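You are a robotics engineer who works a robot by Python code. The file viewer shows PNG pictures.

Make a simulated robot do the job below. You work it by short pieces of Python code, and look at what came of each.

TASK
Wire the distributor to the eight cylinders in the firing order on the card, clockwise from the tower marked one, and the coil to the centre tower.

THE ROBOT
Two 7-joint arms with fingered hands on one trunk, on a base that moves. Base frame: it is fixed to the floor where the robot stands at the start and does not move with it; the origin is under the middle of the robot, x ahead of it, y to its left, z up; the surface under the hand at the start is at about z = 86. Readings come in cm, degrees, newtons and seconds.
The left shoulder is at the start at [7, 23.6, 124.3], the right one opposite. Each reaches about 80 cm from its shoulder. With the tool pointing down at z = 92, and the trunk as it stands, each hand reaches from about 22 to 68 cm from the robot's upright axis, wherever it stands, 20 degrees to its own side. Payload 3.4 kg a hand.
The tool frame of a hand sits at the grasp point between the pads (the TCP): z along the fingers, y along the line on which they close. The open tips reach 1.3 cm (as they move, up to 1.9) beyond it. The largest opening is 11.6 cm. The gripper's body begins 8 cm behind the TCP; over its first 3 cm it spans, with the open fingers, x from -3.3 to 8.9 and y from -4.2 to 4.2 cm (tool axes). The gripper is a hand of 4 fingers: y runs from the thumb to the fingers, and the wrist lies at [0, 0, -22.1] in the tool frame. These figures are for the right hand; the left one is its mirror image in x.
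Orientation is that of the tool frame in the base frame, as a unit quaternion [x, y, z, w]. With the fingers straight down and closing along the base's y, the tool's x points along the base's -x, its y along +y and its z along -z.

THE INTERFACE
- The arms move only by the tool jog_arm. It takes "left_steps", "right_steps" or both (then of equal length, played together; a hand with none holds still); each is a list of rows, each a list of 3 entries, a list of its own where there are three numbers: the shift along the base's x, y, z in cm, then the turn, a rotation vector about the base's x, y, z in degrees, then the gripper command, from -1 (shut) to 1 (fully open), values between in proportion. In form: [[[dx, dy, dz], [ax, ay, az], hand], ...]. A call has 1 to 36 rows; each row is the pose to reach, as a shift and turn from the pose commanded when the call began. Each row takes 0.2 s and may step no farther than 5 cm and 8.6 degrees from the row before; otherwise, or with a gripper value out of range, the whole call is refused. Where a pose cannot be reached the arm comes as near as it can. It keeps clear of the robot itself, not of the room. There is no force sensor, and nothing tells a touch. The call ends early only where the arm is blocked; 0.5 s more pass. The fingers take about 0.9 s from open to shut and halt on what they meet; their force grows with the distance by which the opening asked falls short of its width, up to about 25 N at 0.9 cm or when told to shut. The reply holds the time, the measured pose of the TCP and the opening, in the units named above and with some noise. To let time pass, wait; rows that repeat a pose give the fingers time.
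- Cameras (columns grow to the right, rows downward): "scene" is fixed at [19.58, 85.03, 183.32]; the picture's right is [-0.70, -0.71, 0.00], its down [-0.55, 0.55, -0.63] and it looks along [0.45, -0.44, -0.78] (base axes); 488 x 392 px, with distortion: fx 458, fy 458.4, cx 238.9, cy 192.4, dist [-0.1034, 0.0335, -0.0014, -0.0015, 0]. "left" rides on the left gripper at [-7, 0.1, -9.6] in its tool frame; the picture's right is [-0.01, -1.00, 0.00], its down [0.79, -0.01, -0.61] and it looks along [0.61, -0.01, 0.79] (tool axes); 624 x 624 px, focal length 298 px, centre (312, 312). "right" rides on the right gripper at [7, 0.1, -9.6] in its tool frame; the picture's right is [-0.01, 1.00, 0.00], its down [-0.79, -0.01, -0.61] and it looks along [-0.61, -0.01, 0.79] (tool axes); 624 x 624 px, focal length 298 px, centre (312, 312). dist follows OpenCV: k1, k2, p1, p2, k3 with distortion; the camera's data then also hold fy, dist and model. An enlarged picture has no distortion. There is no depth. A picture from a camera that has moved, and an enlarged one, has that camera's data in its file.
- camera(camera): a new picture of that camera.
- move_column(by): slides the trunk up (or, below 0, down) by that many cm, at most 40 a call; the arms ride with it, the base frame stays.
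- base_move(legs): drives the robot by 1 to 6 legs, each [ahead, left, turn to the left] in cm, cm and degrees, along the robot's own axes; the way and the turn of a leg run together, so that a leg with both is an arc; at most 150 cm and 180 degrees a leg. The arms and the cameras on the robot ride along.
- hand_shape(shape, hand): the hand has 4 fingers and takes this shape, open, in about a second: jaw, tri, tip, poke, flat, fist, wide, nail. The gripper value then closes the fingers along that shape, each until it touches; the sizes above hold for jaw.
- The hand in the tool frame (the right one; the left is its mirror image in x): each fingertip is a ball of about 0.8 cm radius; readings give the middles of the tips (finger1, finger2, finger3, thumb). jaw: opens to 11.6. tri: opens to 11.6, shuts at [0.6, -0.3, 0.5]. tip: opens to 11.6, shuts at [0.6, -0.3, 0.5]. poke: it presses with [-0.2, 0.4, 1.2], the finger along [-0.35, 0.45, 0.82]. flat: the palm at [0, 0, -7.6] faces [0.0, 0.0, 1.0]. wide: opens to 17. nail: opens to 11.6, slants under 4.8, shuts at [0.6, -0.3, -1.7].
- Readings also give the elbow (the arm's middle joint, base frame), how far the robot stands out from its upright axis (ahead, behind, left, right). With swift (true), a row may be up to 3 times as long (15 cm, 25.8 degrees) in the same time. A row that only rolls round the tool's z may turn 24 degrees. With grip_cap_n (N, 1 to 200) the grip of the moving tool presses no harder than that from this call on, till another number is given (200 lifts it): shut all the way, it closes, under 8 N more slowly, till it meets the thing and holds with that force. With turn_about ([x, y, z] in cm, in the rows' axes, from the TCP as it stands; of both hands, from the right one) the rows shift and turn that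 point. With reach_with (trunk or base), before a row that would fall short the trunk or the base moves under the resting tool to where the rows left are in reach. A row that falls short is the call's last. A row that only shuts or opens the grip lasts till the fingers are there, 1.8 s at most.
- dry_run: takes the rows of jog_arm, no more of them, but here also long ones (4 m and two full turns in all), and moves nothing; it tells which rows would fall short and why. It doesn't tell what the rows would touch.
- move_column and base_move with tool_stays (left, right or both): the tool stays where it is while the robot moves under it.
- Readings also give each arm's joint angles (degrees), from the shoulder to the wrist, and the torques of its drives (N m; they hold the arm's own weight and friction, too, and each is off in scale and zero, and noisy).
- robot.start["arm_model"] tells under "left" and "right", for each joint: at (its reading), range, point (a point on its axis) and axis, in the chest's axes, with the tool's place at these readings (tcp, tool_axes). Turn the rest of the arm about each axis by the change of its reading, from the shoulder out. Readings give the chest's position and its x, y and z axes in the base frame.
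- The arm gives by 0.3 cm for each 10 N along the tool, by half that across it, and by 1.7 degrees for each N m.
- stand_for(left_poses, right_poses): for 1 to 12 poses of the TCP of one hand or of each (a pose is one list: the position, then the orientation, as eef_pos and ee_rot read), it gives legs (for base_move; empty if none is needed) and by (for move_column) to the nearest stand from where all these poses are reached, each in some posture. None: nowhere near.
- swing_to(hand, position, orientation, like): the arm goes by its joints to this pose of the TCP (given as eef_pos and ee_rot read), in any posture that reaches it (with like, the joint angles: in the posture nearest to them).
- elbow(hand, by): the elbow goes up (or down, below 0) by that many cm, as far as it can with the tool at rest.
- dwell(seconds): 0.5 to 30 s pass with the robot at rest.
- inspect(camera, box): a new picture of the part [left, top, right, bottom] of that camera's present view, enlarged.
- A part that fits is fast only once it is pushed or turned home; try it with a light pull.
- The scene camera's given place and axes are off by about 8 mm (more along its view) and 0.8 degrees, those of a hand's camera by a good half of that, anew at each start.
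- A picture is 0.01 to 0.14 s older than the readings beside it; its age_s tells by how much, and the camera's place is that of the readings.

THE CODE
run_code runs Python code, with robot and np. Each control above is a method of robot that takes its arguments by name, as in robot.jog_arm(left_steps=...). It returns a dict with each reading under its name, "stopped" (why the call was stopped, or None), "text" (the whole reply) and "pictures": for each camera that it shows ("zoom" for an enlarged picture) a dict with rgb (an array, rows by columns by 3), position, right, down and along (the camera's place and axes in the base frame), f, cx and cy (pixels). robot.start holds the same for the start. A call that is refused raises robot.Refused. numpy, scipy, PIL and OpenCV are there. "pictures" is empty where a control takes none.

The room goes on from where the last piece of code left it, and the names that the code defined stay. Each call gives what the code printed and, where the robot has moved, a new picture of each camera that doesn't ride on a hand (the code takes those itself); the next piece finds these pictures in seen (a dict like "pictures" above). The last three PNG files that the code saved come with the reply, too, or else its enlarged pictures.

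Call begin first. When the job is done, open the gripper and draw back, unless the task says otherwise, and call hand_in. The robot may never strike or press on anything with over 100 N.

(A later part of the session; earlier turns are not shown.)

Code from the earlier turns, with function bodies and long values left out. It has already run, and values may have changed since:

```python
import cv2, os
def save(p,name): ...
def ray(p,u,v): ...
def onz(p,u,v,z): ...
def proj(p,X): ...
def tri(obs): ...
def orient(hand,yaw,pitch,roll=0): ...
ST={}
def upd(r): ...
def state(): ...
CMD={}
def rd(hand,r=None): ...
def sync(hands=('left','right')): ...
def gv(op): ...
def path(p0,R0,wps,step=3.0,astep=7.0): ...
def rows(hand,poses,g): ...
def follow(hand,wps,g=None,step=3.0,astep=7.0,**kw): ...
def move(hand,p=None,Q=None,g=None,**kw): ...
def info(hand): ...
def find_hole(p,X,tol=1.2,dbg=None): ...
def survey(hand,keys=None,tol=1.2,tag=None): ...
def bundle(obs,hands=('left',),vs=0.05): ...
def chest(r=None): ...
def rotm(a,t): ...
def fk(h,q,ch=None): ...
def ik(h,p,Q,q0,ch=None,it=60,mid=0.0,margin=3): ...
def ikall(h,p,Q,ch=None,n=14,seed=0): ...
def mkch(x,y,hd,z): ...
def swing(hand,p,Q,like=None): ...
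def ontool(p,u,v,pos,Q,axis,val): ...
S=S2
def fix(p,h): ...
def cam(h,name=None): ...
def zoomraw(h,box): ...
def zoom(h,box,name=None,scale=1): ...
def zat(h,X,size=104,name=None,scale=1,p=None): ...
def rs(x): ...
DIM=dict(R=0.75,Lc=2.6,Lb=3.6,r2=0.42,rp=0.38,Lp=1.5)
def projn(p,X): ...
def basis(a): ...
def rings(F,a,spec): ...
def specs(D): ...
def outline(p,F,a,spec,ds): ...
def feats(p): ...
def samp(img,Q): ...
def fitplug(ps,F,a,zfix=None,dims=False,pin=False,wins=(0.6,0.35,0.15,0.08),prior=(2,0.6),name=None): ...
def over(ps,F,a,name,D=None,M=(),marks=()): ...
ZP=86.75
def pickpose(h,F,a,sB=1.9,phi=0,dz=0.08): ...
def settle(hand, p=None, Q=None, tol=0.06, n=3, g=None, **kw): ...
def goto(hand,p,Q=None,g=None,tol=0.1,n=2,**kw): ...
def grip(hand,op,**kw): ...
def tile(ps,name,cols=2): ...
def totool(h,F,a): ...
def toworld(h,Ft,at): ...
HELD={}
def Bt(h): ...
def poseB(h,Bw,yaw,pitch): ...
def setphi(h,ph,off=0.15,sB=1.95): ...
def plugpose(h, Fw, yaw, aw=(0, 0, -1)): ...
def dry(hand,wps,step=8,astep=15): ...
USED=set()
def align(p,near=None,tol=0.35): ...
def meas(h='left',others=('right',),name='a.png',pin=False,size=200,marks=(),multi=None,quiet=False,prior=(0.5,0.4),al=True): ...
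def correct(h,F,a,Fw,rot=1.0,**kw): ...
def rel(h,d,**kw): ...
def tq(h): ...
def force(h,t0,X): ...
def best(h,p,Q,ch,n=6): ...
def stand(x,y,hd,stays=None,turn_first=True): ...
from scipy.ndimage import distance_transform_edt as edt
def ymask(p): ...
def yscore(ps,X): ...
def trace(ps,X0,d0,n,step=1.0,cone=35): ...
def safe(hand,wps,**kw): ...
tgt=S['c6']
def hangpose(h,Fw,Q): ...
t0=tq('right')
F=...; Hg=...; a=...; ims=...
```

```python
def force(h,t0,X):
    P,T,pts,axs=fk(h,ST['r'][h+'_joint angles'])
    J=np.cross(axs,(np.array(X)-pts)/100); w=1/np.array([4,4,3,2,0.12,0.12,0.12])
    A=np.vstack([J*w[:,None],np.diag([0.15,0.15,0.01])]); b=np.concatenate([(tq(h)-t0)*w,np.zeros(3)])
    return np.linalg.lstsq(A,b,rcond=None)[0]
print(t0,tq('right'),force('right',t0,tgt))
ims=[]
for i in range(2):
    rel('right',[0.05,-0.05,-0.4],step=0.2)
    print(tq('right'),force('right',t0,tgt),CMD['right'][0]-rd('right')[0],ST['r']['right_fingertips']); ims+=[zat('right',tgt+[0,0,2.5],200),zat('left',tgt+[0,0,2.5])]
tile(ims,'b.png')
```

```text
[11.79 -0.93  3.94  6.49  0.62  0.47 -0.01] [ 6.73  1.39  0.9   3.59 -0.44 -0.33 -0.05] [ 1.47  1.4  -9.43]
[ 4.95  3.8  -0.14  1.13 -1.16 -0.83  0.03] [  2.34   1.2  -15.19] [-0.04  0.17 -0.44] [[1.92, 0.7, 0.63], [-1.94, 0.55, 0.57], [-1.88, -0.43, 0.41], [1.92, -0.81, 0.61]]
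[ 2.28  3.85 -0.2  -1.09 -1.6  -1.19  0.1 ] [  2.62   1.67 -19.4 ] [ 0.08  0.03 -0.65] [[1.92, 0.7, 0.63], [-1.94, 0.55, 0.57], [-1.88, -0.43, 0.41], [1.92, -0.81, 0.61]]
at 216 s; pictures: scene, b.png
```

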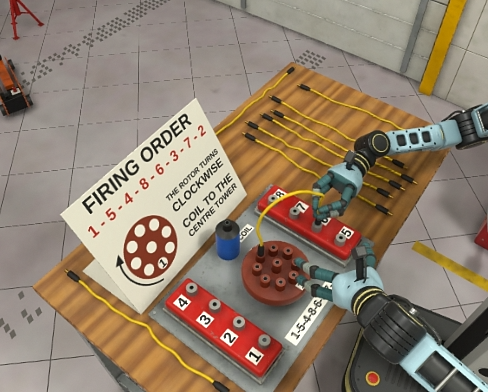

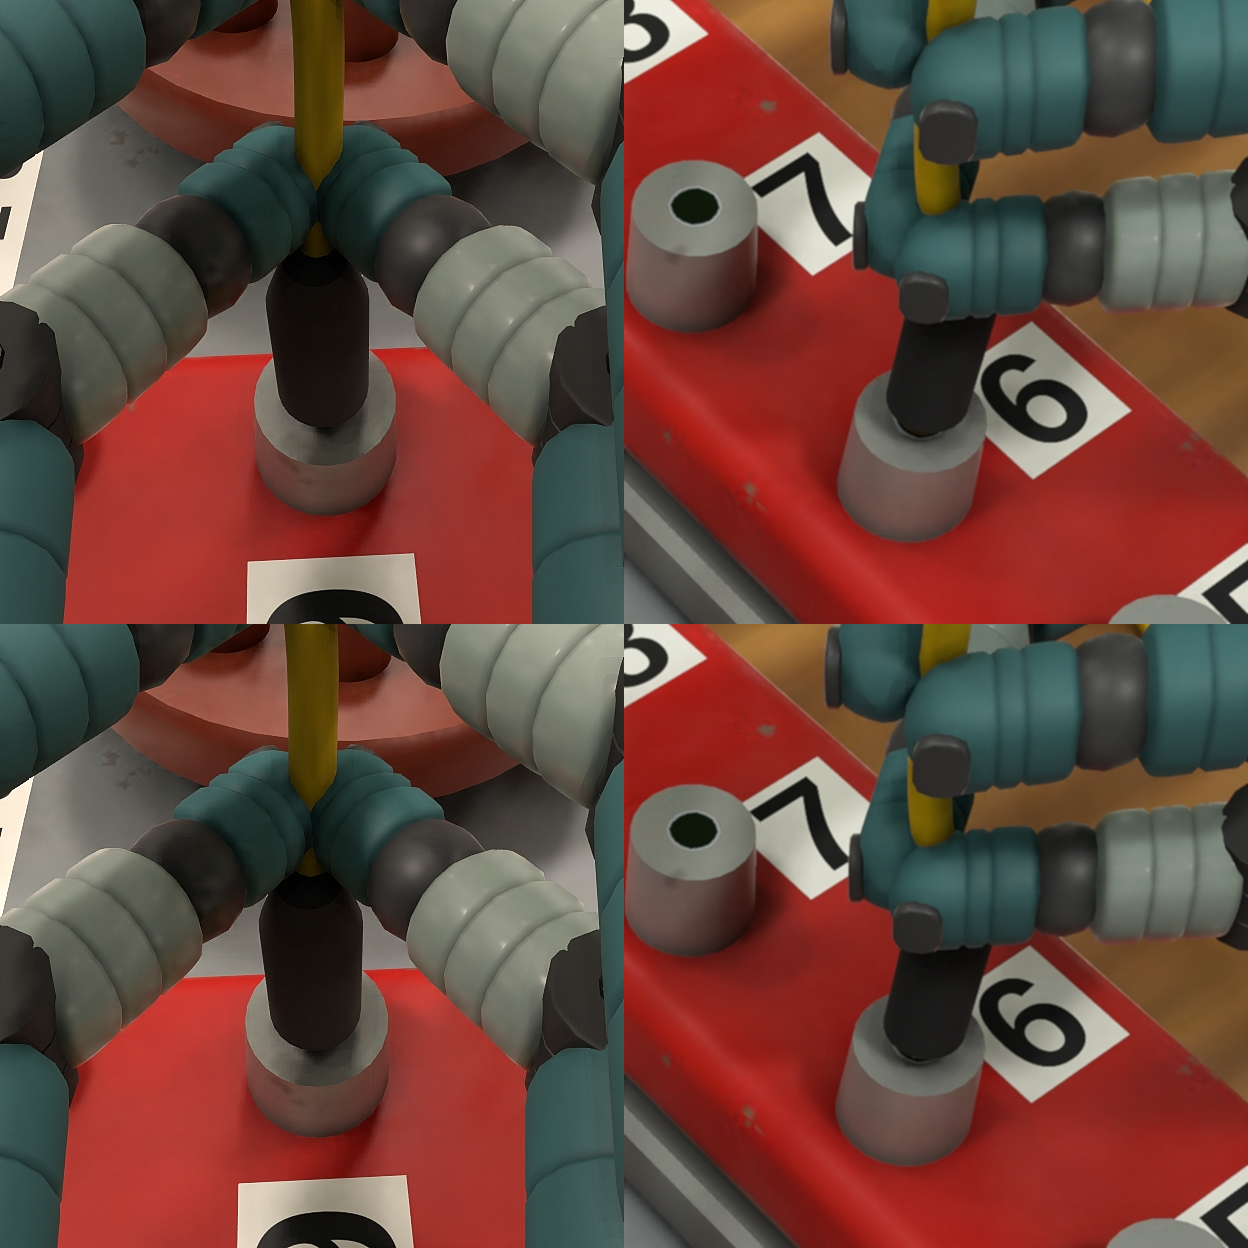

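```python
rel('right',[0,-0.2,0.8],step=0.3); print(force('right',t0,tgt))
grip('right',2.6); upd(robot.dwell(seconds=0.5))
zr=zat('right',tgt+[0,0,2.5],200); zl=align(zat('left',tgt+[0,0,2.5]))
F,a,q=fitplug([zr,zl],tgt+[0,0,0.5],[0,0,-1],prior=(0.2,0.1),wins=(0.3,0.15,0.08),name='a.png'); print(F-tgt,a,q)
```

```text
[ 0.99  0.21 -7.34]
[ 0.1  -0.12  0.36] [ 0.    0.05 -1.  ] [('b', 61, 100), ('b', 55, 120)]
at 219 s; pictures: scene, a.png
```

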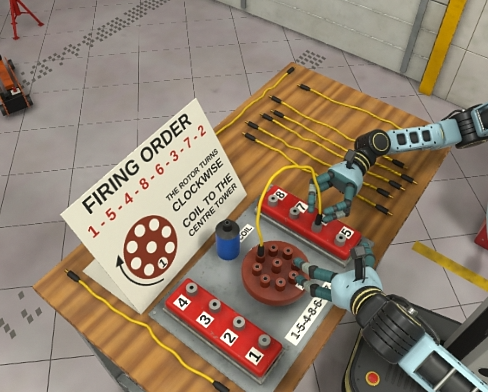

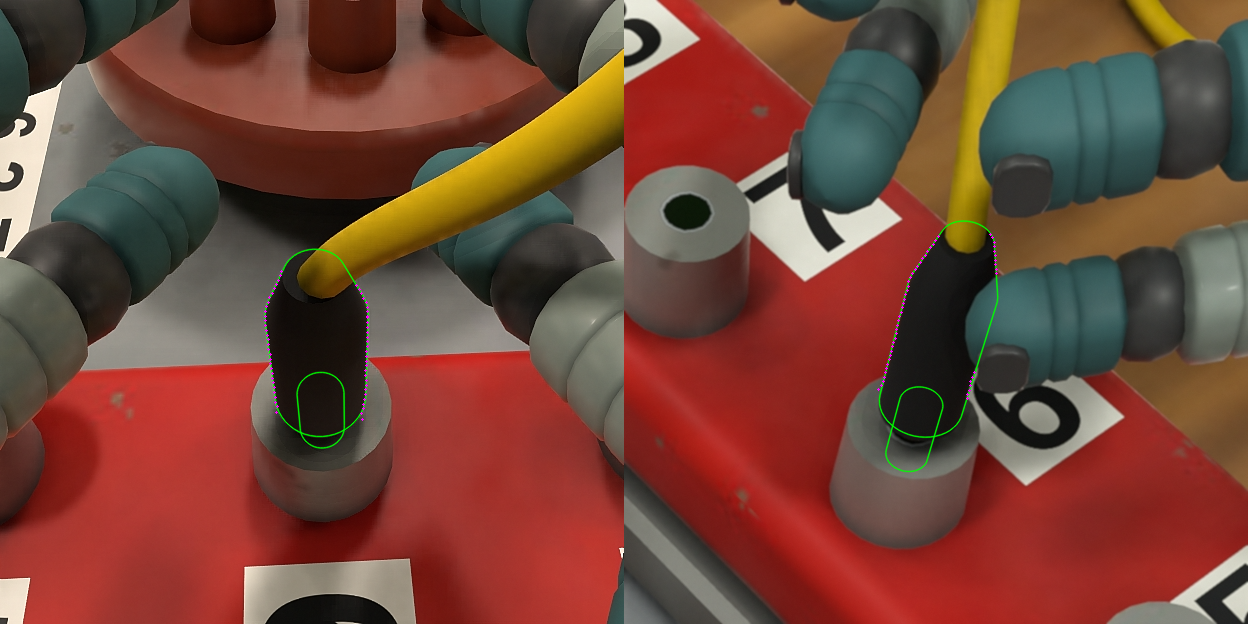

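```python
Qi=orient('right',95,10); Bw=tgt+[0,0,2.3]+0.1*Qi.apply([0,0,1])
goto('right',Bw-Qi.apply(Bt('right')),Qi,step=0.7); info('right')
t0=tq('right')
grip('right',0); print(ST['r']['right_fingertips'],force('right',t0,tgt))
HELD['right']=totool('right',tgt+[0,0,0.45],np.array([0,0,-1.]))
ims=[zat('right',tgt+[0,0,2.],200),zat('left',tgt+[0,0,2.])]
for i in range(4):
    rel('right',[0,0,-0.3],step=0.15)
    f=force('right',t0,tgt); print(tq('right'),f,CMD['right'][0]-rd('right')[0],rd('right')[0])
    if f[2]<-15: break
ims+=[zat('right',tgt+[0,0,2.],200),zat('left',tgt+[0,0,2.])]
tile(ims,'b.png')
```

```text
right [50.97, 27.89, 98.05] [0.52, 0.564, 0.433, -0.474] open 2.75 J [17.0, 22.1, -44.0, 100.9, 88.1, -34.7, 29.2] elb [38.61, -20.84, 100.7] base [11.97, 3.72, 19.6] chest [12.18, 4.09, 124.82]
[[1.94, 0.74, 0.35], [-1.93, 1.15, 0.38], [-1.89, -1.22, 0.37], [1.82, -0.07, 0.27]] [-0.89 -0.25  0.69]
[ 6.09  1.8   0.24  2.61 -0.39 -0.76  0.13] [-0.94  0.55 -9.61] [-0.    0.04 -0.31] [50.95 27.92 98.  ]
[ 3.98  4.11 -0.77  1.07 -1.44 -1.02 -0.03] [  1.64   0.8  -16.95] [ 0.2  -0.02 -0.48] [50.75 27.98 97.87]
at 224 s; pictures: scene, b.png
```

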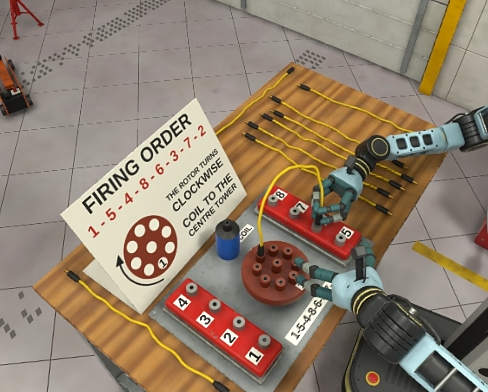

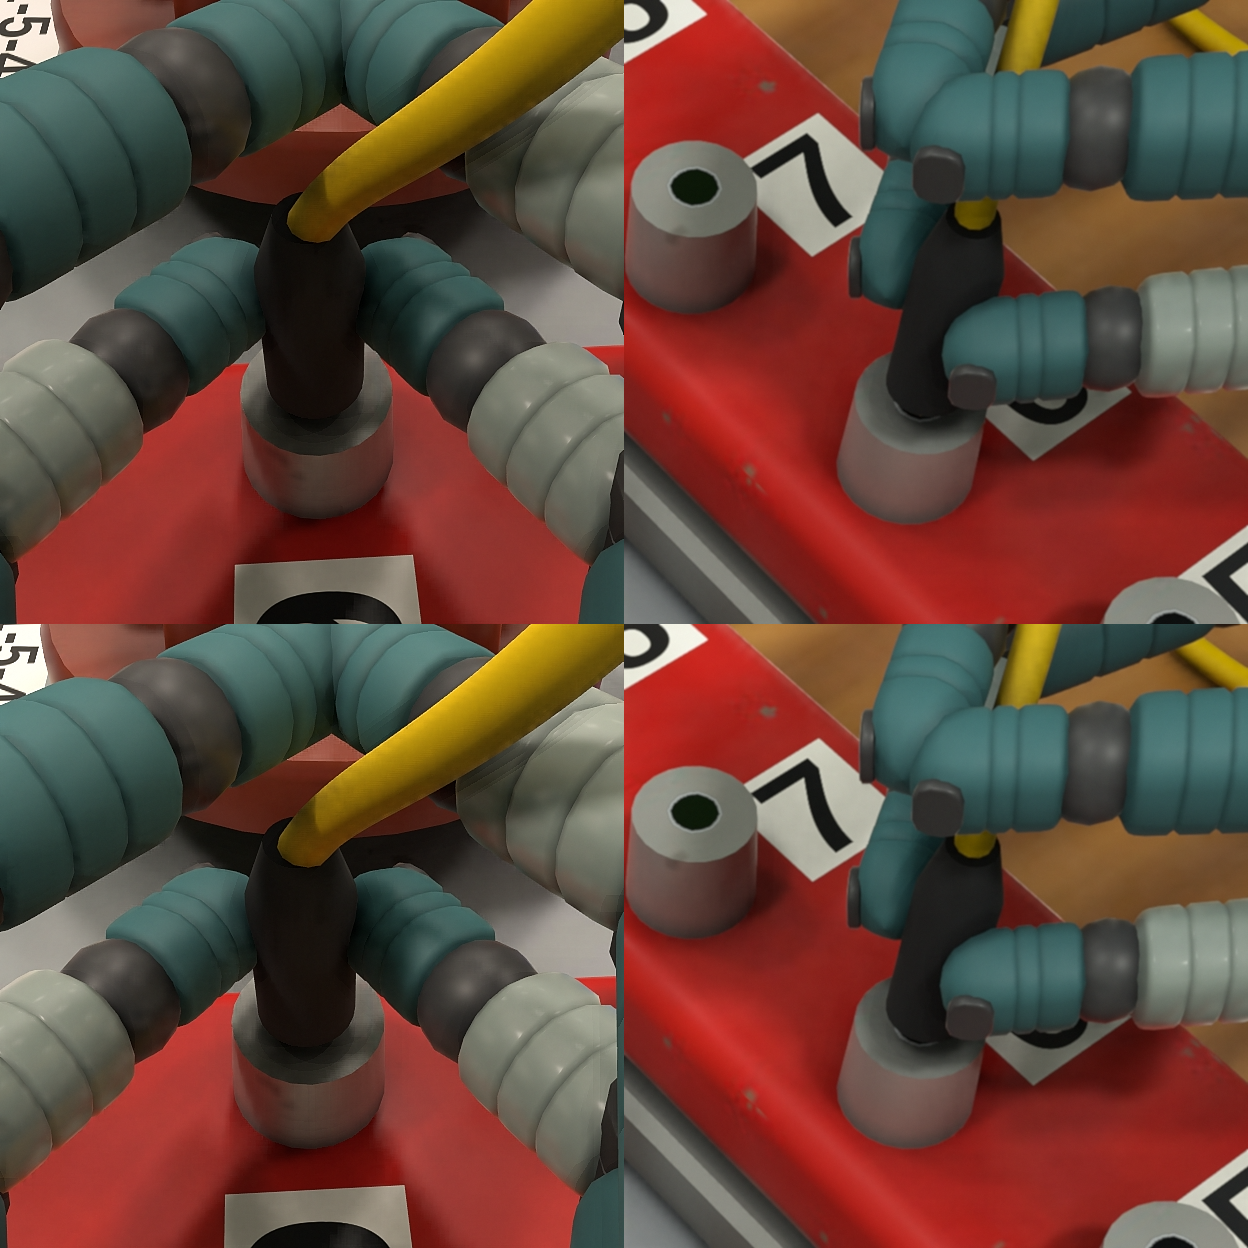

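```python
ims=[]
for i in range(4):
    rel('right',[0,0,-0.25],step=0.15)
    f=force('right',t0,tgt); print(tq('right'),f,CMD['right'][0]-rd('right')[0],rd('right')[0])
    ims.append(zat('left',tgt+[0,0,1.5]))
    if f[2]<-28: break
tile(ims,'b.png')
```

```text
[ 1.95  6.02 -0.79 -0.42 -1.54 -1.36  0.08] [  0.86  -0.22 -18.37] [ 0.23  0.01 -0.71] [50.72 27.95 97.85]
[ 2.96  3.96 -0.58  0.17 -1.46 -1.04  0.02] [  1.34   0.97 -17.37] [ 0.03 -0.01 -0.6 ] [50.92 27.97 97.49]
[-0.84  6.36 -1.84 -2.96 -2.34 -1.72  0.07] [  1.55   0.8  -25.03] [ 0.05 -0.   -0.81] [50.9  27.96 97.45]
[-3.48  8.19 -4.01 -4.68 -3.11 -2.22  0.09] [  1.96   1.48 -31.73] [ 0.11 -0.06 -0.95] [50.84 28.02 97.34]
at 226 s; pictures: scene, b.png
```

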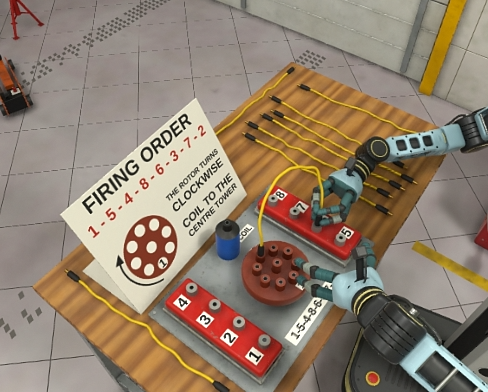

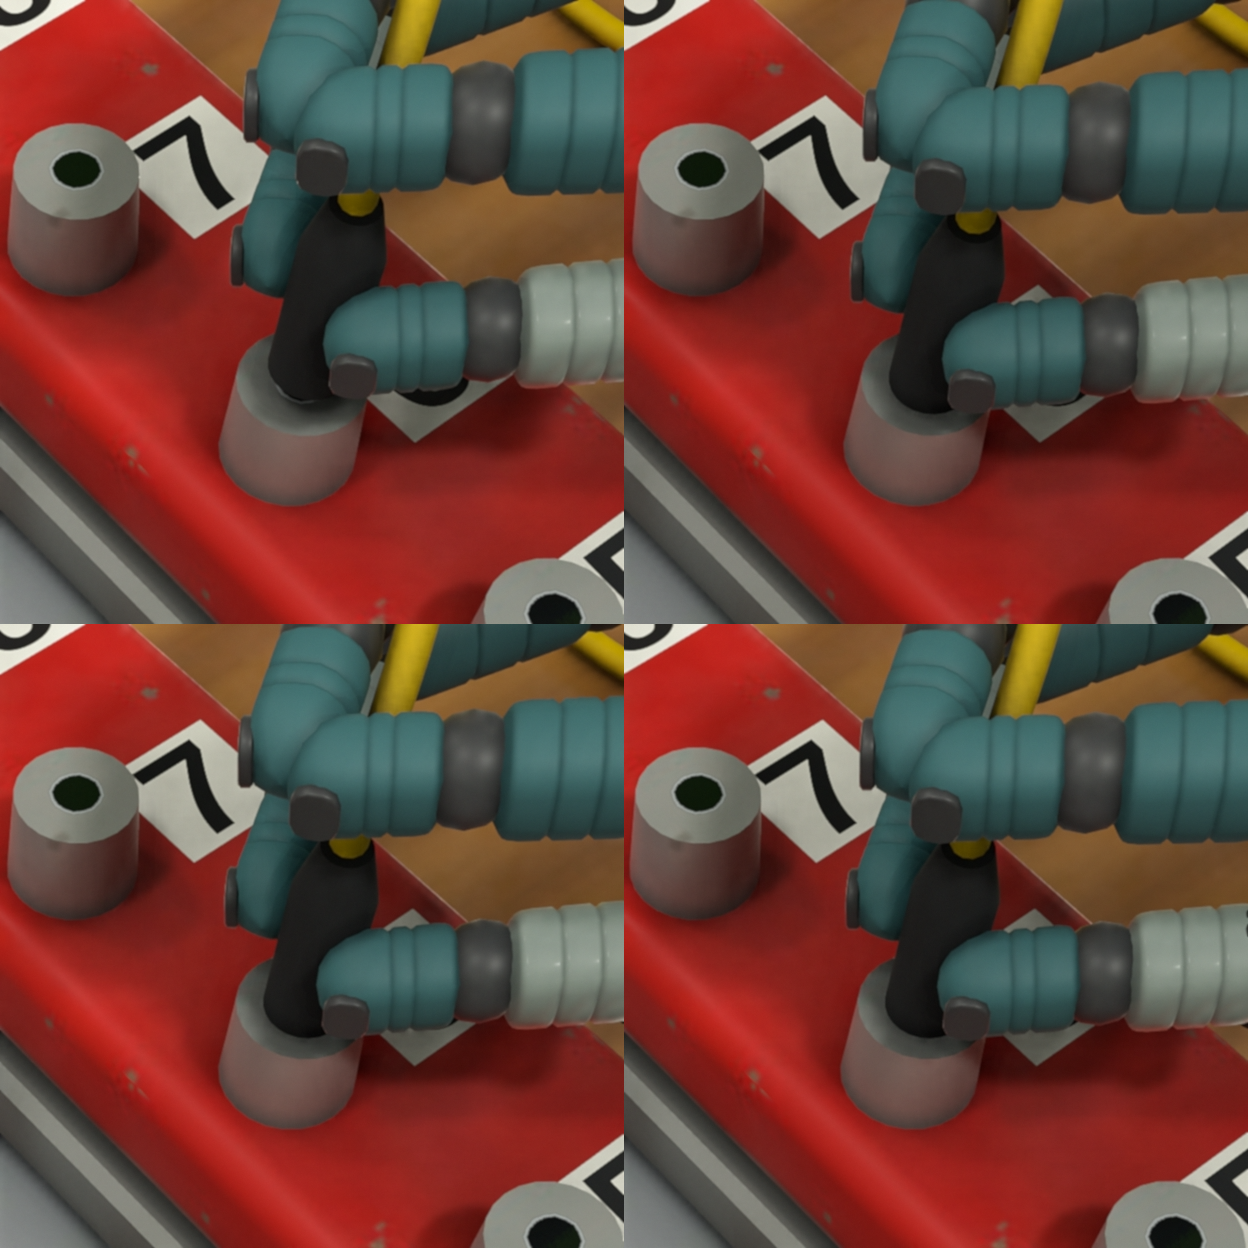

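```python
def seated(k,views):
    ps=[align(zat(h,S[k]+[0,0,1.8],(160 if h!='scene' else 82) if not isinstance(views,dict) else views[h]),S[k]) for h in views]
    return ps
rel('right',[0,0,1.3],step=0.3); print(force('right',t0,tgt),rd('right')[0])
rel('right',[0,0,-0.25],step=0.3); print(force('right',t0,tgt),rd('right')[0])
grip('right',2.8); USED.add('c6')
p,Q=CMD['right']; d=Q.apply([0,0,-1]); d[2]=0; d/=np.linalg.norm(d)
follow('right',[(p+4*d+[0,0,0.3],Q),(p+14*d+[0,0,3],Q)],step=1); info('right')
upd(robot.dwell(seconds=1))
tile([zat('right',tgt+[0,0,2],104),zat('scene',[55,35,100],170),cam('left'),cam('right')],'b.png')
```

```text
[-0.84 -0.83  1.63] [50.93 28.   97.64]
[-1.31 -0.94 -1.32] [50.93 27.98 97.62]
right [51.99, 13.84, 100.29] [0.519, 0.565, 0.437, -0.47] open 2.8 J [0.6, 43.7, -25.5, 117.6, 107.9, -41.0, 18.9] elb [34.8, -32.23, 104.13] base [11.97, 3.72, 19.6] chest [12.07, 3.88, 124.69]
at 234 s; pictures: scene, b.png
```

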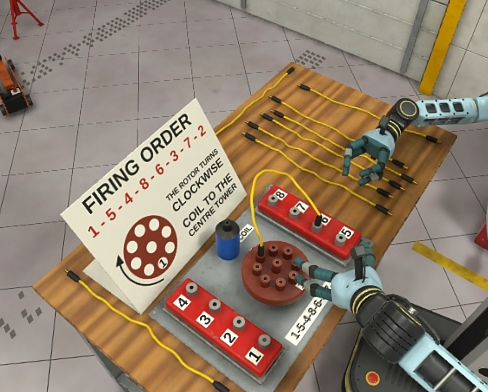

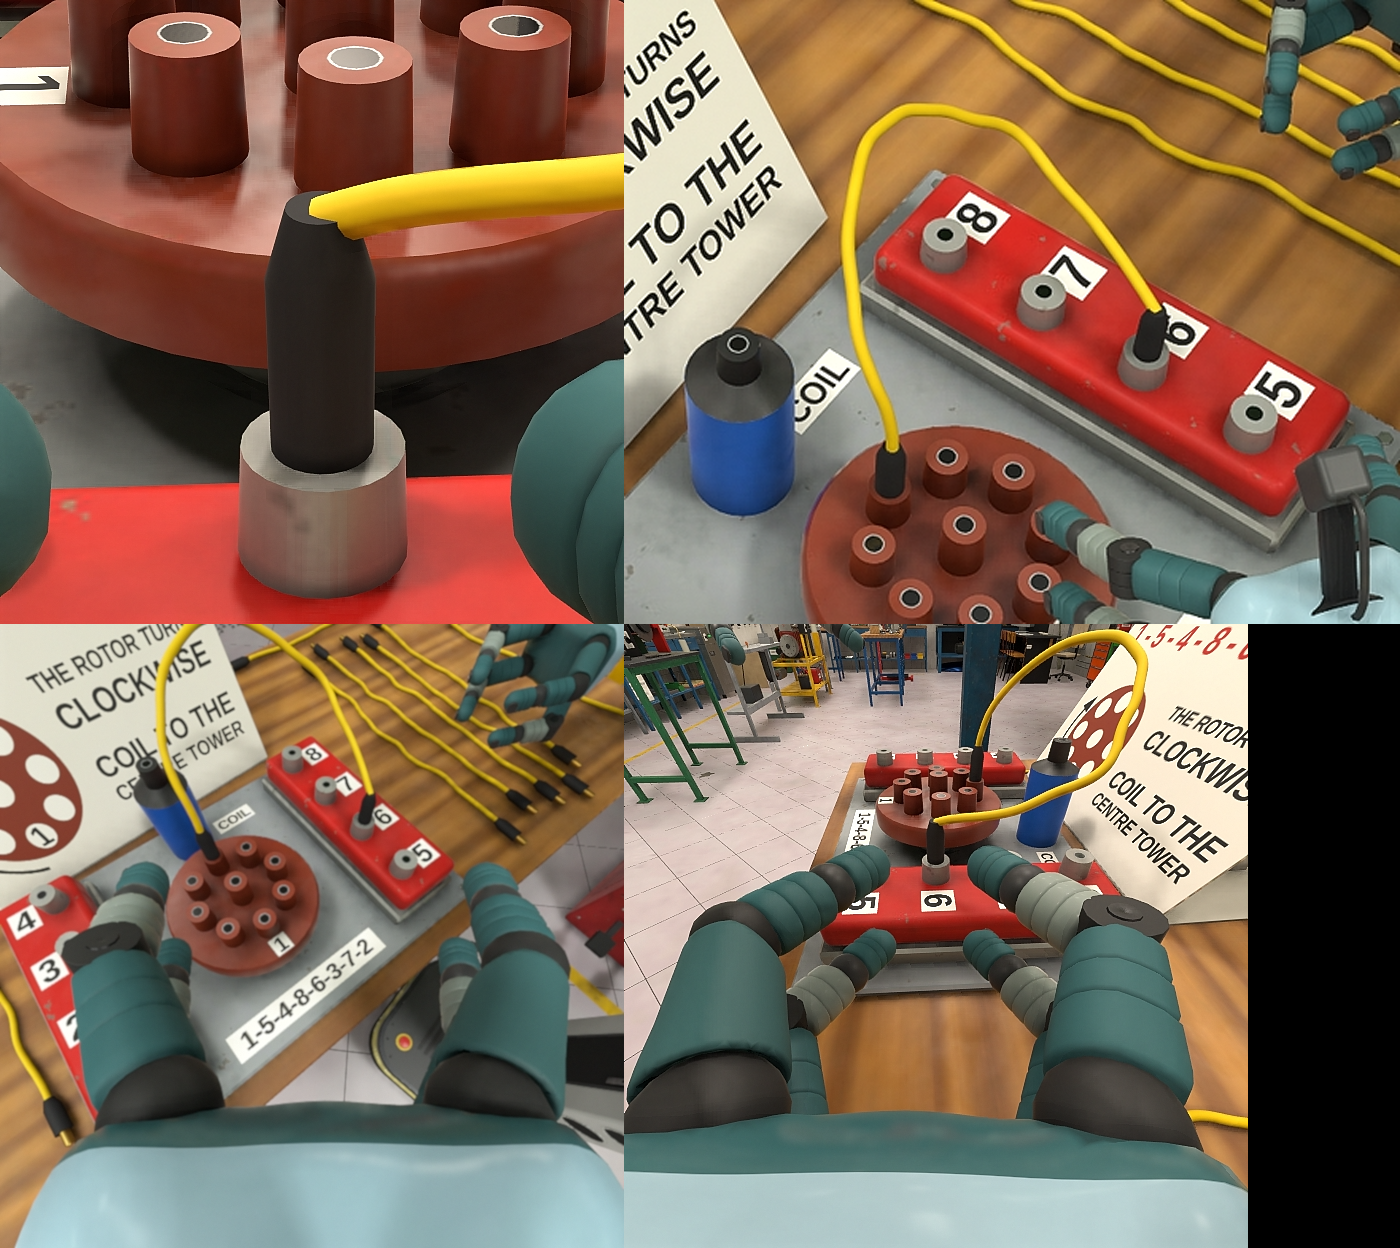

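```python
ps=[cam('right'),cam('left'),zat('scene',[58,35,100],130)]
C1=trace(ps,S['T5']+[0,0,3.6],[0,0,1],39); print(np.c_[C1,yscore(ps,C1)][::2])
LOOPS={'T5':C1}
def showC(ps,Cs,name):
    ims=[]
    for p in ps:
        im=p['rgb'].copy()
        for C in Cs:
            for u,v in projn(p,C): cv2.circle(im,(int(u),int(v)),1,(255,0,255),-1)
        ims.append(im)
    tile(ims,name)
showC(ps,[C1],'a.png')
```

```text
[[ 54.25  43.97  98.37   0.41]
 [ 54.87  43.81 100.26   0.54]
 [ 55.74  43.86 102.05   0.72]
 [ 56.96  43.53 103.6    0.55]
 [ 58.28  42.66 104.82   0.71]
 [ 59.62  41.68 105.94   0.73]
 [ 60.84  40.29 106.69   0.7 ]
 [ 62.01  38.72 107.07   0.92]
 [ 63.22  37.13 107.16   0.85]
 [ 63.63  35.2  106.98   0.04]
 [ 63.35  33.31 106.84   0.34]
 [ 61.57  32.82 107.39   0.72]
 [ 60.27  33.3  108.82   0.11]
 [ 58.86  33.86 110.12   0.03]
 [ 57.41  34.32 111.42  -0.01]
 [ 55.84  34.92 112.5   -0.05]
 [ 54.1   35.63 113.18  -0.06]
 [ 52.31  36.42 113.62  -0.08]
 [ 50.57  37.18 114.22  -0.09]
 [ 48.82  37.98 114.78  -0.12]]
at 234 s; pictures: a.png
```

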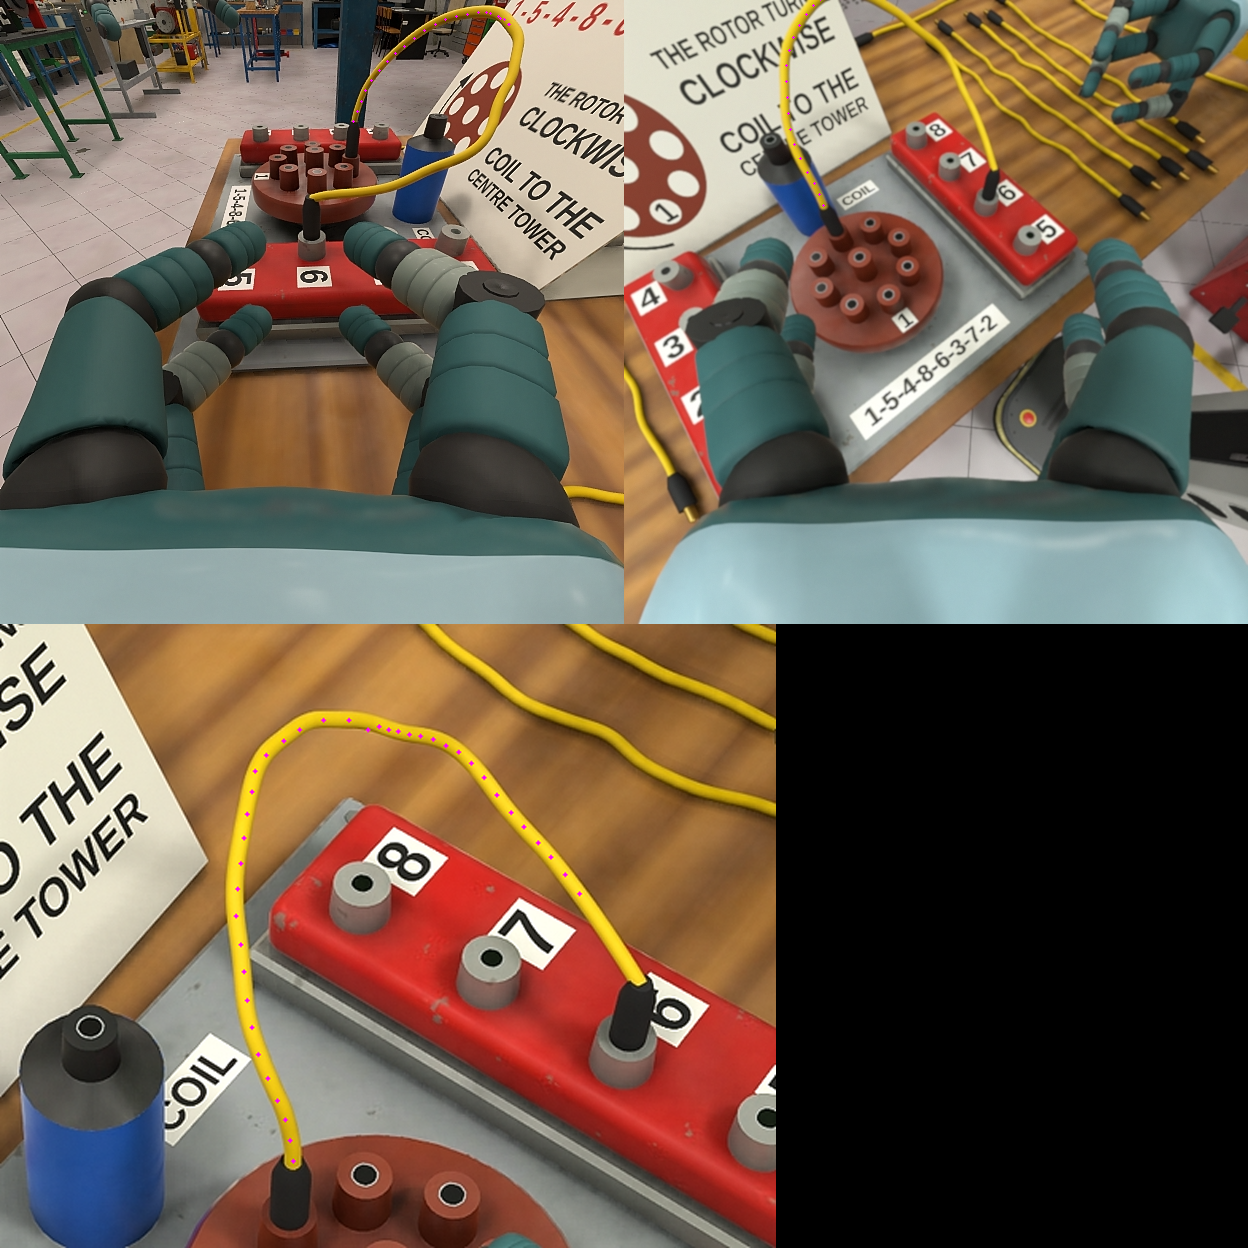

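```python
def ymask(p):
    if 'ydt2' not in p:
        im=cv2.GaussianBlur(p['rgb'].astype(np.float32),(0,0),0.6); r,g,b=im[...,0],im[...,1],im[...,2]
        m=(g/(r+1)>0.70)&(g/(r+1)<1.02)&((b/(g+1)<0.38)|((g/(r+1)>0.8)&(b/(g+1)<0.6)))&(r>60)
        p['ym']=m; p['ydt2']=cv2.GaussianBlur((edt(m)-edt(~m)).astype(np.float32),(0,0),0.8)
    return p['ydt2']
def yscore(ps,X):
    s=0
    for p in ps:
        sc=p['f']/((X-p['position'])@p['along']); U=projn(p,X); Hh,W=p['rgb'].shape[:2]
        v=np.clip(samp(ymask(p),U)/sc,-0.6,0.33); out=(U[...,0]<1)|(U[...,0]>W-1)|(U[...,1]<1)|(U[...,1]>Hh-1)
        s=s+np.where(out,0.2,v)
    return s
C1=trace(ps,S['T5']+[0,0,3.6],[0,0,1],40,cone=25); print(np.c_[C1,yscore(ps,C1)][::2])
LOOPS={'T5':C1}; showC(ps,[C1],'a.png')
```

```text
[[ 54.25  43.97  98.37   0.78]
 [ 54.7   43.92 100.31   0.68]
 [ 55.54  43.95 102.12   0.8 ]
 [ 56.78  43.66 103.66   0.75]
 [ 58.06  42.86 104.96   0.86]
 [ 59.41  41.84 106.03   0.83]
 [ 60.71  40.54 106.8    0.89]
 [ 61.89  38.97 107.19   0.96]
 [ 62.98  37.3  107.3    0.84]
 [ 63.67  35.47 106.99   0.86]
 [ 64.03  33.59 106.41   0.86]
 [ 64.01  31.92 105.33   0.97]
 [ 63.45  30.34 104.25   0.91]
 [ 62.82  28.86 103.06   0.95]
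 [ 62.09  27.41 101.9    0.92]
 [ 60.5   26.94 100.84   0.87]
 [ 58.74  26.85  99.91   0.92]
 [ 56.94  26.83  99.05   0.89]
 [ 55.05  27.    98.42   0.88]
 [ 53.15  27.43  97.97   0.87]
 [ 51.28  27.87  97.42   0.76]]
at 234 s; pictures: a.png
```

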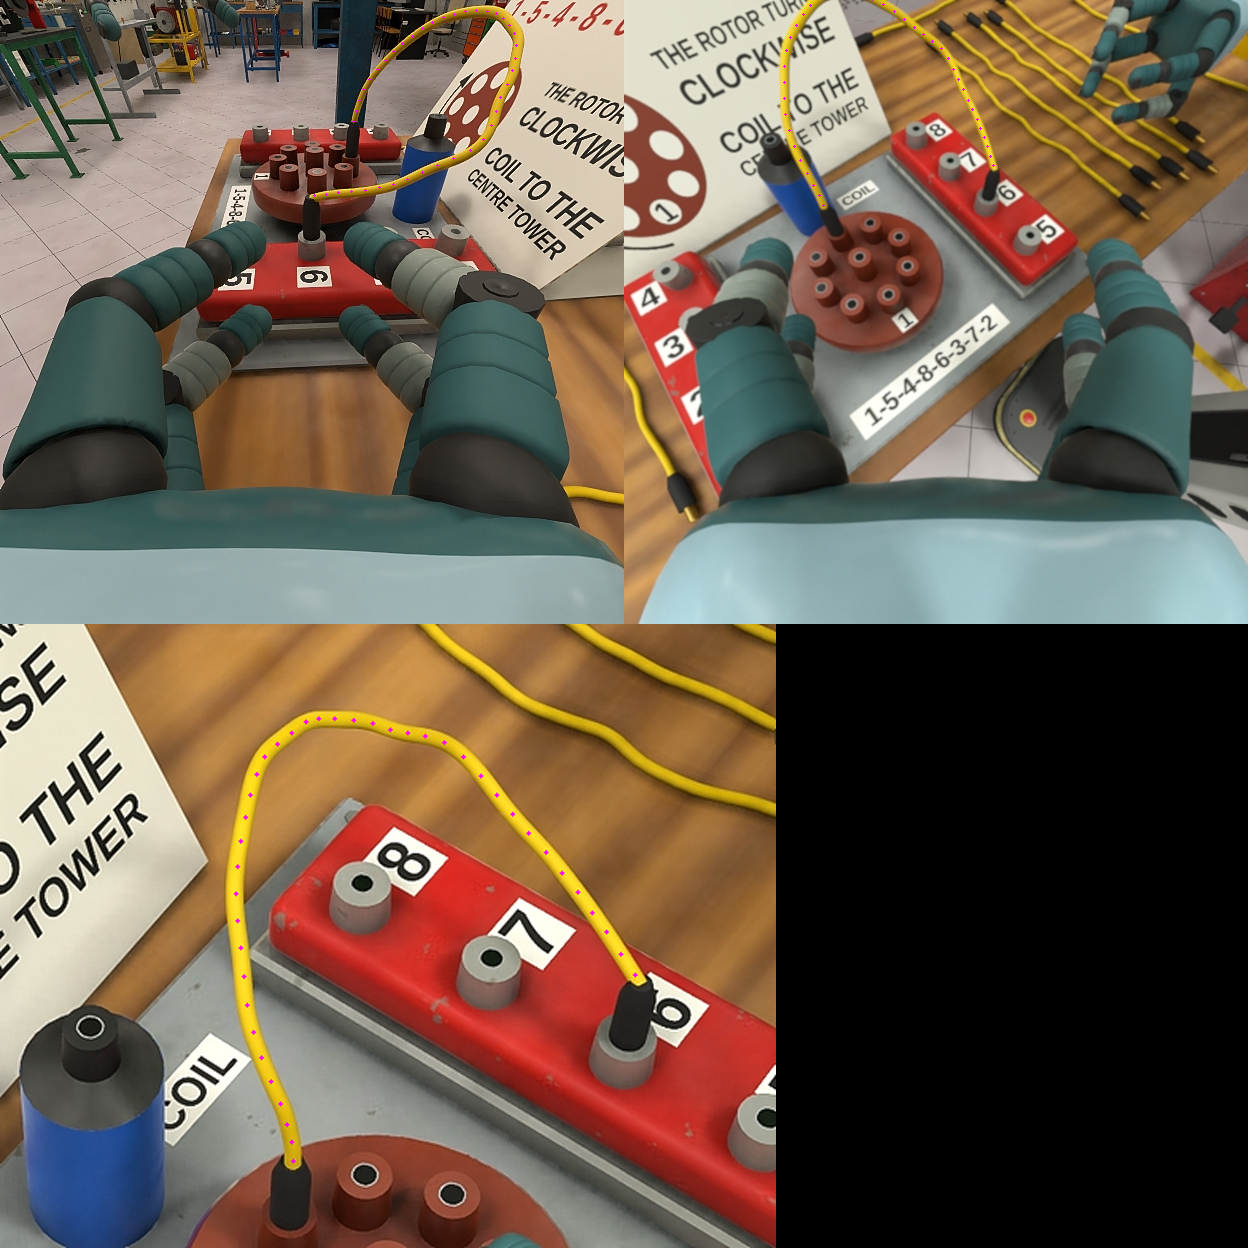

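```python
stand(0,-4,0,turn_first=False)
def find_plugs(p):
    feats(p); n,lab,st,ce=cv2.connectedComponentsWithStats((p['dark']>0.6).astype(np.uint8)); out=[]
    Hh,W=lab.shape
    for i in range(1,n):
        x,y,w,h,A=st[i]
        if x<2 or y<2 or x+w>W-2 or y+h>Hh-2: continue
        X=onz(p,*ce[i],ZP); dd=(X-p['position'])@p['along']
        if dd<0: continue
        sc=p['f']/dd
        if not 2.2<A/sc**2<8.5: continue
        vv,uu=np.nonzero(lab==i); idx=np.linspace(0,len(uu)-1,150).astype(int)
        P=np.array([onz(p,uu[j],vv[j],ZP) for j in idx]); u_,s_,vt=np.linalg.svd(P-P.mean(0),full_matrices=False); d=vt[0]
        best=None
        for sg in (1,-1):
            F,a,q=fitplug([p],P.mean(0)+sg*d*1.65,sg*d,zfix=ZP,wins=(0.5,0.25,0.1,0.06))
            if best is None or q[0][1]/q[0][2]>best[2]: best=(F,a,q[0][1]/q[0][2])
        if best[2]>0.6: out.append(best)
    return out
PL=[]
for X in [[47,5,87],[49,-12,87],[50,-26,87],[88,10,87],[92,-8,87],[98,-22,87],[42,68,87],[84,75,87]]:
    for F,a,s in find_plugs(zat('scene',X,82)):
        if all(np.linalg.norm(F-o[0])>1.5 for o in PL): PL.append((F,a,s))
for F,a,s in PL: print(F,'head %.0f'%np.degrees(np.arctan2(a[1],a[0])),round(s,2))
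```

```text
base [-0.04, -3.88, -0.4] L [37.6, 23.28, 108.15] R [41.03, -7.97, 100.43]
[45.16 -2.3  86.75] head -173 0.99
[45.94  2.37 86.75] head -171 0.99
[49.   -9.72 86.75] head -174 0.98
[90.38 -0.06 86.75] head 8 0.88
[91.68  3.55 86.75] head 7 0.88
[92.28  9.44 86.75] head 9 0.88
[89.32 13.58 86.75] head 7 0.88
[101.49 -21.41  86.75] head -82 0.83
[ 93.18 -16.01  86.75] head 12 0.93
[95.63 -4.74 86.75] head 6 0.88
[85.46 76.97 86.75] head 10 0.88
at 237 s; pictures: scene, 692_zoom.png, 694_zoom.png, 696_zoom.png
```

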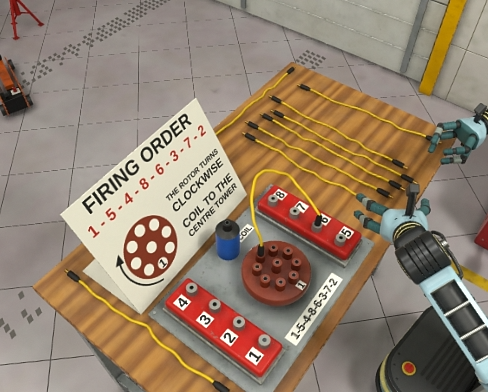

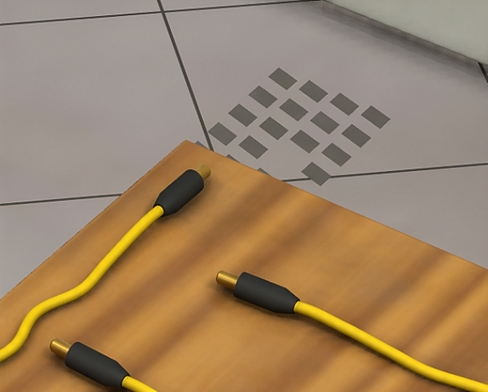

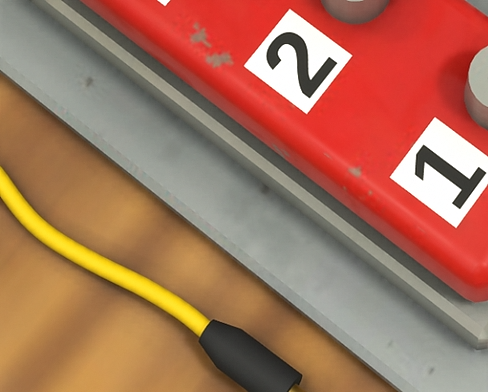

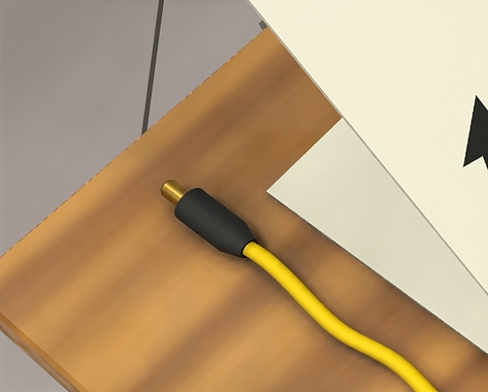

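```python
def tryfollow(hand,cands,**kw):
    for wps in cands:
        d=dry(hand,wps)
        if 'every row' in d:
            if not follow(hand,wps,**kw): raise RuntimeError('off')
            return True
        print('no:',d[:170])
    return False
def go(hand,p,Q,like=None,**kw):
    if not tryfollow(hand,[[(p,Q)]],**kw): swing(hand,p,Q,like)
go('right',[48,-20,106],orient('right',85,20)); info('right')
grip('left',3.0)
swing('left',[47.5,8,107],orient('left',8,90),like=[92,38,-98,95,-89,83,-24])
def locate(h,X,size=150):
    p=zat(h,X,size); o=find_plugs(p); o.sort(key=lambda t:np.linalg.norm(t[0]-X)); 
    F,a,s=o[0]; print('plug',F,'head %.1f'%np.degrees(np.arctan2(a[1],a[0])),s); return F,a,p
F1,a1,p=locate('left',np.array([44.5,7.5,ZP]),200)
over([p],F1,a1,'a.png')
```

```text
right [48.02, -20.07, 105.94] [0.604, 0.553, 0.424, -0.388] open 2.8 J [23.9, 49.9, -20.2, 96.6, 119.2, -73.0, 19.6] elb [16.64, -47.88, 108.88] base [-0.04, -3.87, -0.3] chest [0.44, -3.9, 124.76]
left [47.39, 7.93, 106.99] [-0.068, 0.998, 0.0, -0.002] open 2.97 J [97.5, 36.9, -91.4, 99.2, -83.5, 92.0, -19.4] elb [30.88, 33.76, 127.72] base [-0.04, -3.87, -0.3] chest [0.29, -4.04, 124.84]
plug [42.76  7.37 86.75] head -172.5 0.921875
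at 245 s; pictures: scene, a.png
```

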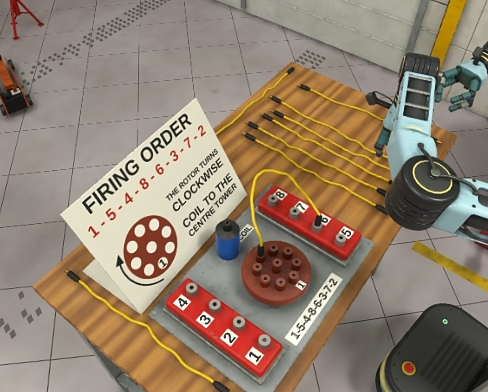

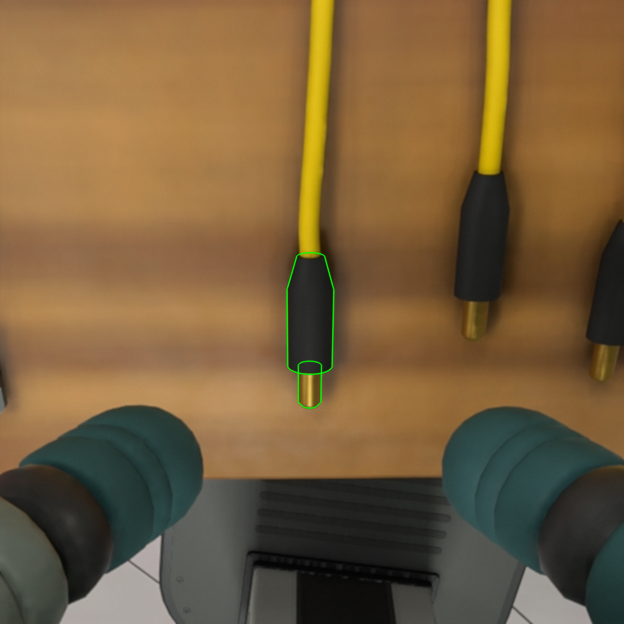

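```python
def pick_root(h,F,a,other,tilt=30,wait=6,sB=1.95):
    P,Q=pickpose(h,F,a,sB=sB,dz=0.03); yaw=np.degrees(np.arctan2(-a[1],-a[0])); B0=P+Q.apply(Bt(h))
    d=dry(h,[(P+[0,0,5],Q),(P,Q),poseB(h,B0+[0,0,2.4],yaw,90+tilt)]); 
    if 'every' not in d: raise RuntimeError(d)
    safe(h,[(P+[0,0,5],Q)],g=gv(2.8),step=2.5)
    z=zat(h,F-1.5*a,150); F,a,q=fitplug([z],F,a,zfix=ZP); print('refit',F,a,q)
    P,Q=pickpose(h,F,a,sB=sB,dz=0.03); yaw=np.degrees(np.arctan2(-a[1],-a[0])); B0=P+Q.apply(Bt(h))
    goto(h,P+[0,0,1.0],Q,tol=0.07,step=1.5); CMD[h]=(rd(h)[0],Q)
    move(h,P,Q,step=0.5); print('at',rd(h)[0]-P)
    grip(h,0.9); print(ST['r'][h+'_fingertips'])
    follow(h,[poseB(h,B0+[0,0,0.5],yaw,90)]+[poseB(h,B0+[0,0,0.5+3.8*np.sin(np.radians(t))],yaw,90+t) for t in (tilt/3,2*tilt/3,tilt)],step=0.5,astep=4)
    upd(robot.dwell(seconds=wait)); print(ST['r'][h+'_fingertips'])
    setphi(h,10,off=0.3); meas(h,other,multi=[0,20],al=False,name='a.png')
    return B0,yaw
B0,yaw=pick_root('left',F1,a1,['right'])
```

```text
refit [42.82  7.29 86.75] [-0.99 -0.13  0.  ] [('b', 110, 121)]
at [ 0.04 -0.01  0.12]
[[-1.89, 1.37, 0.48], [1.9, 1.49, 0.46], [1.85, -1.38, 0.5], [-1.76, -1.23, 0.45]]
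[[-1.89, 1.26, 0.5], [1.92, 1.28, 0.52], [1.88, -1.29, 0.39], [-1.91, -1.24, 0.43]]
F [42.88  7.32 89.5 ] a [-0.95 -0.12  0.3 ] tool [ 3.81 -0.03  1.24] phi 12.8 side -0.1 [('b', 47, 106), ('b', 53, 120)] [None, None]
at 261 s; pictures: scene, a.png
```

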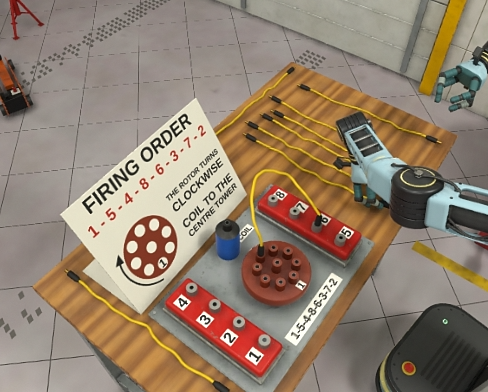

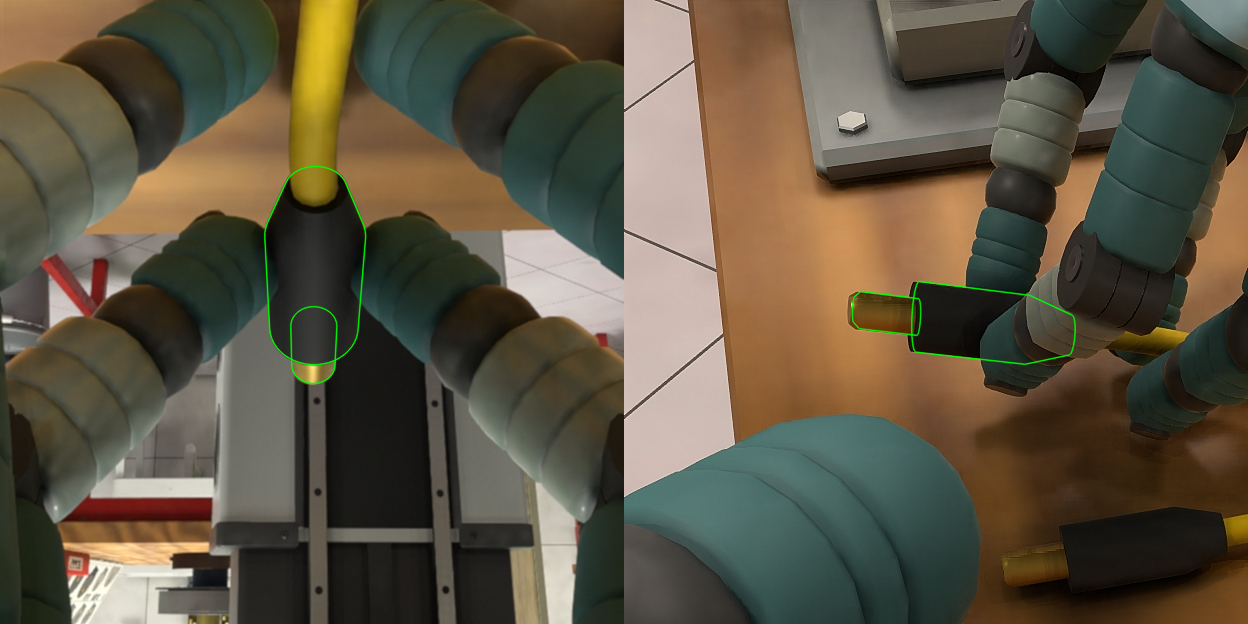

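```python
grip('left',0); upd(robot.dwell(seconds=0.5))
safe('left',[poseB('left',B0+[0,0,5],yaw,110),poseB('left',B0+[0,0,8],yaw,90)],step=1.5,astep=4)
stand(-16,0,0)
safe('left',[poseB('left',[34,22,102],-25,55),plugpose('left',[38,34,100],-25)],step=1.5,astep=4); info('left')
grip('right',11.6)
tile([zat('scene',[55,22,95],200),cam('right')],'b.png')
```

```text
base [-15.79, 0.24, -0.3] L [30.84, 11.94, 95.35] R [32.33, -16.13, 105.98]
left [37.7, 34.22, 103.95] [0.172, 0.761, -0.134, 0.611] open 0.37 J [117.0, 96.6, -143.7, 113.6, -121.4, -11.0, -74.4] elb [-9.02, 51.12, 121.38] base [-15.79, 0.24, -0.3] chest [-15.67, 0.09, 124.23]
at 278 s; pictures: scene, b.png
```

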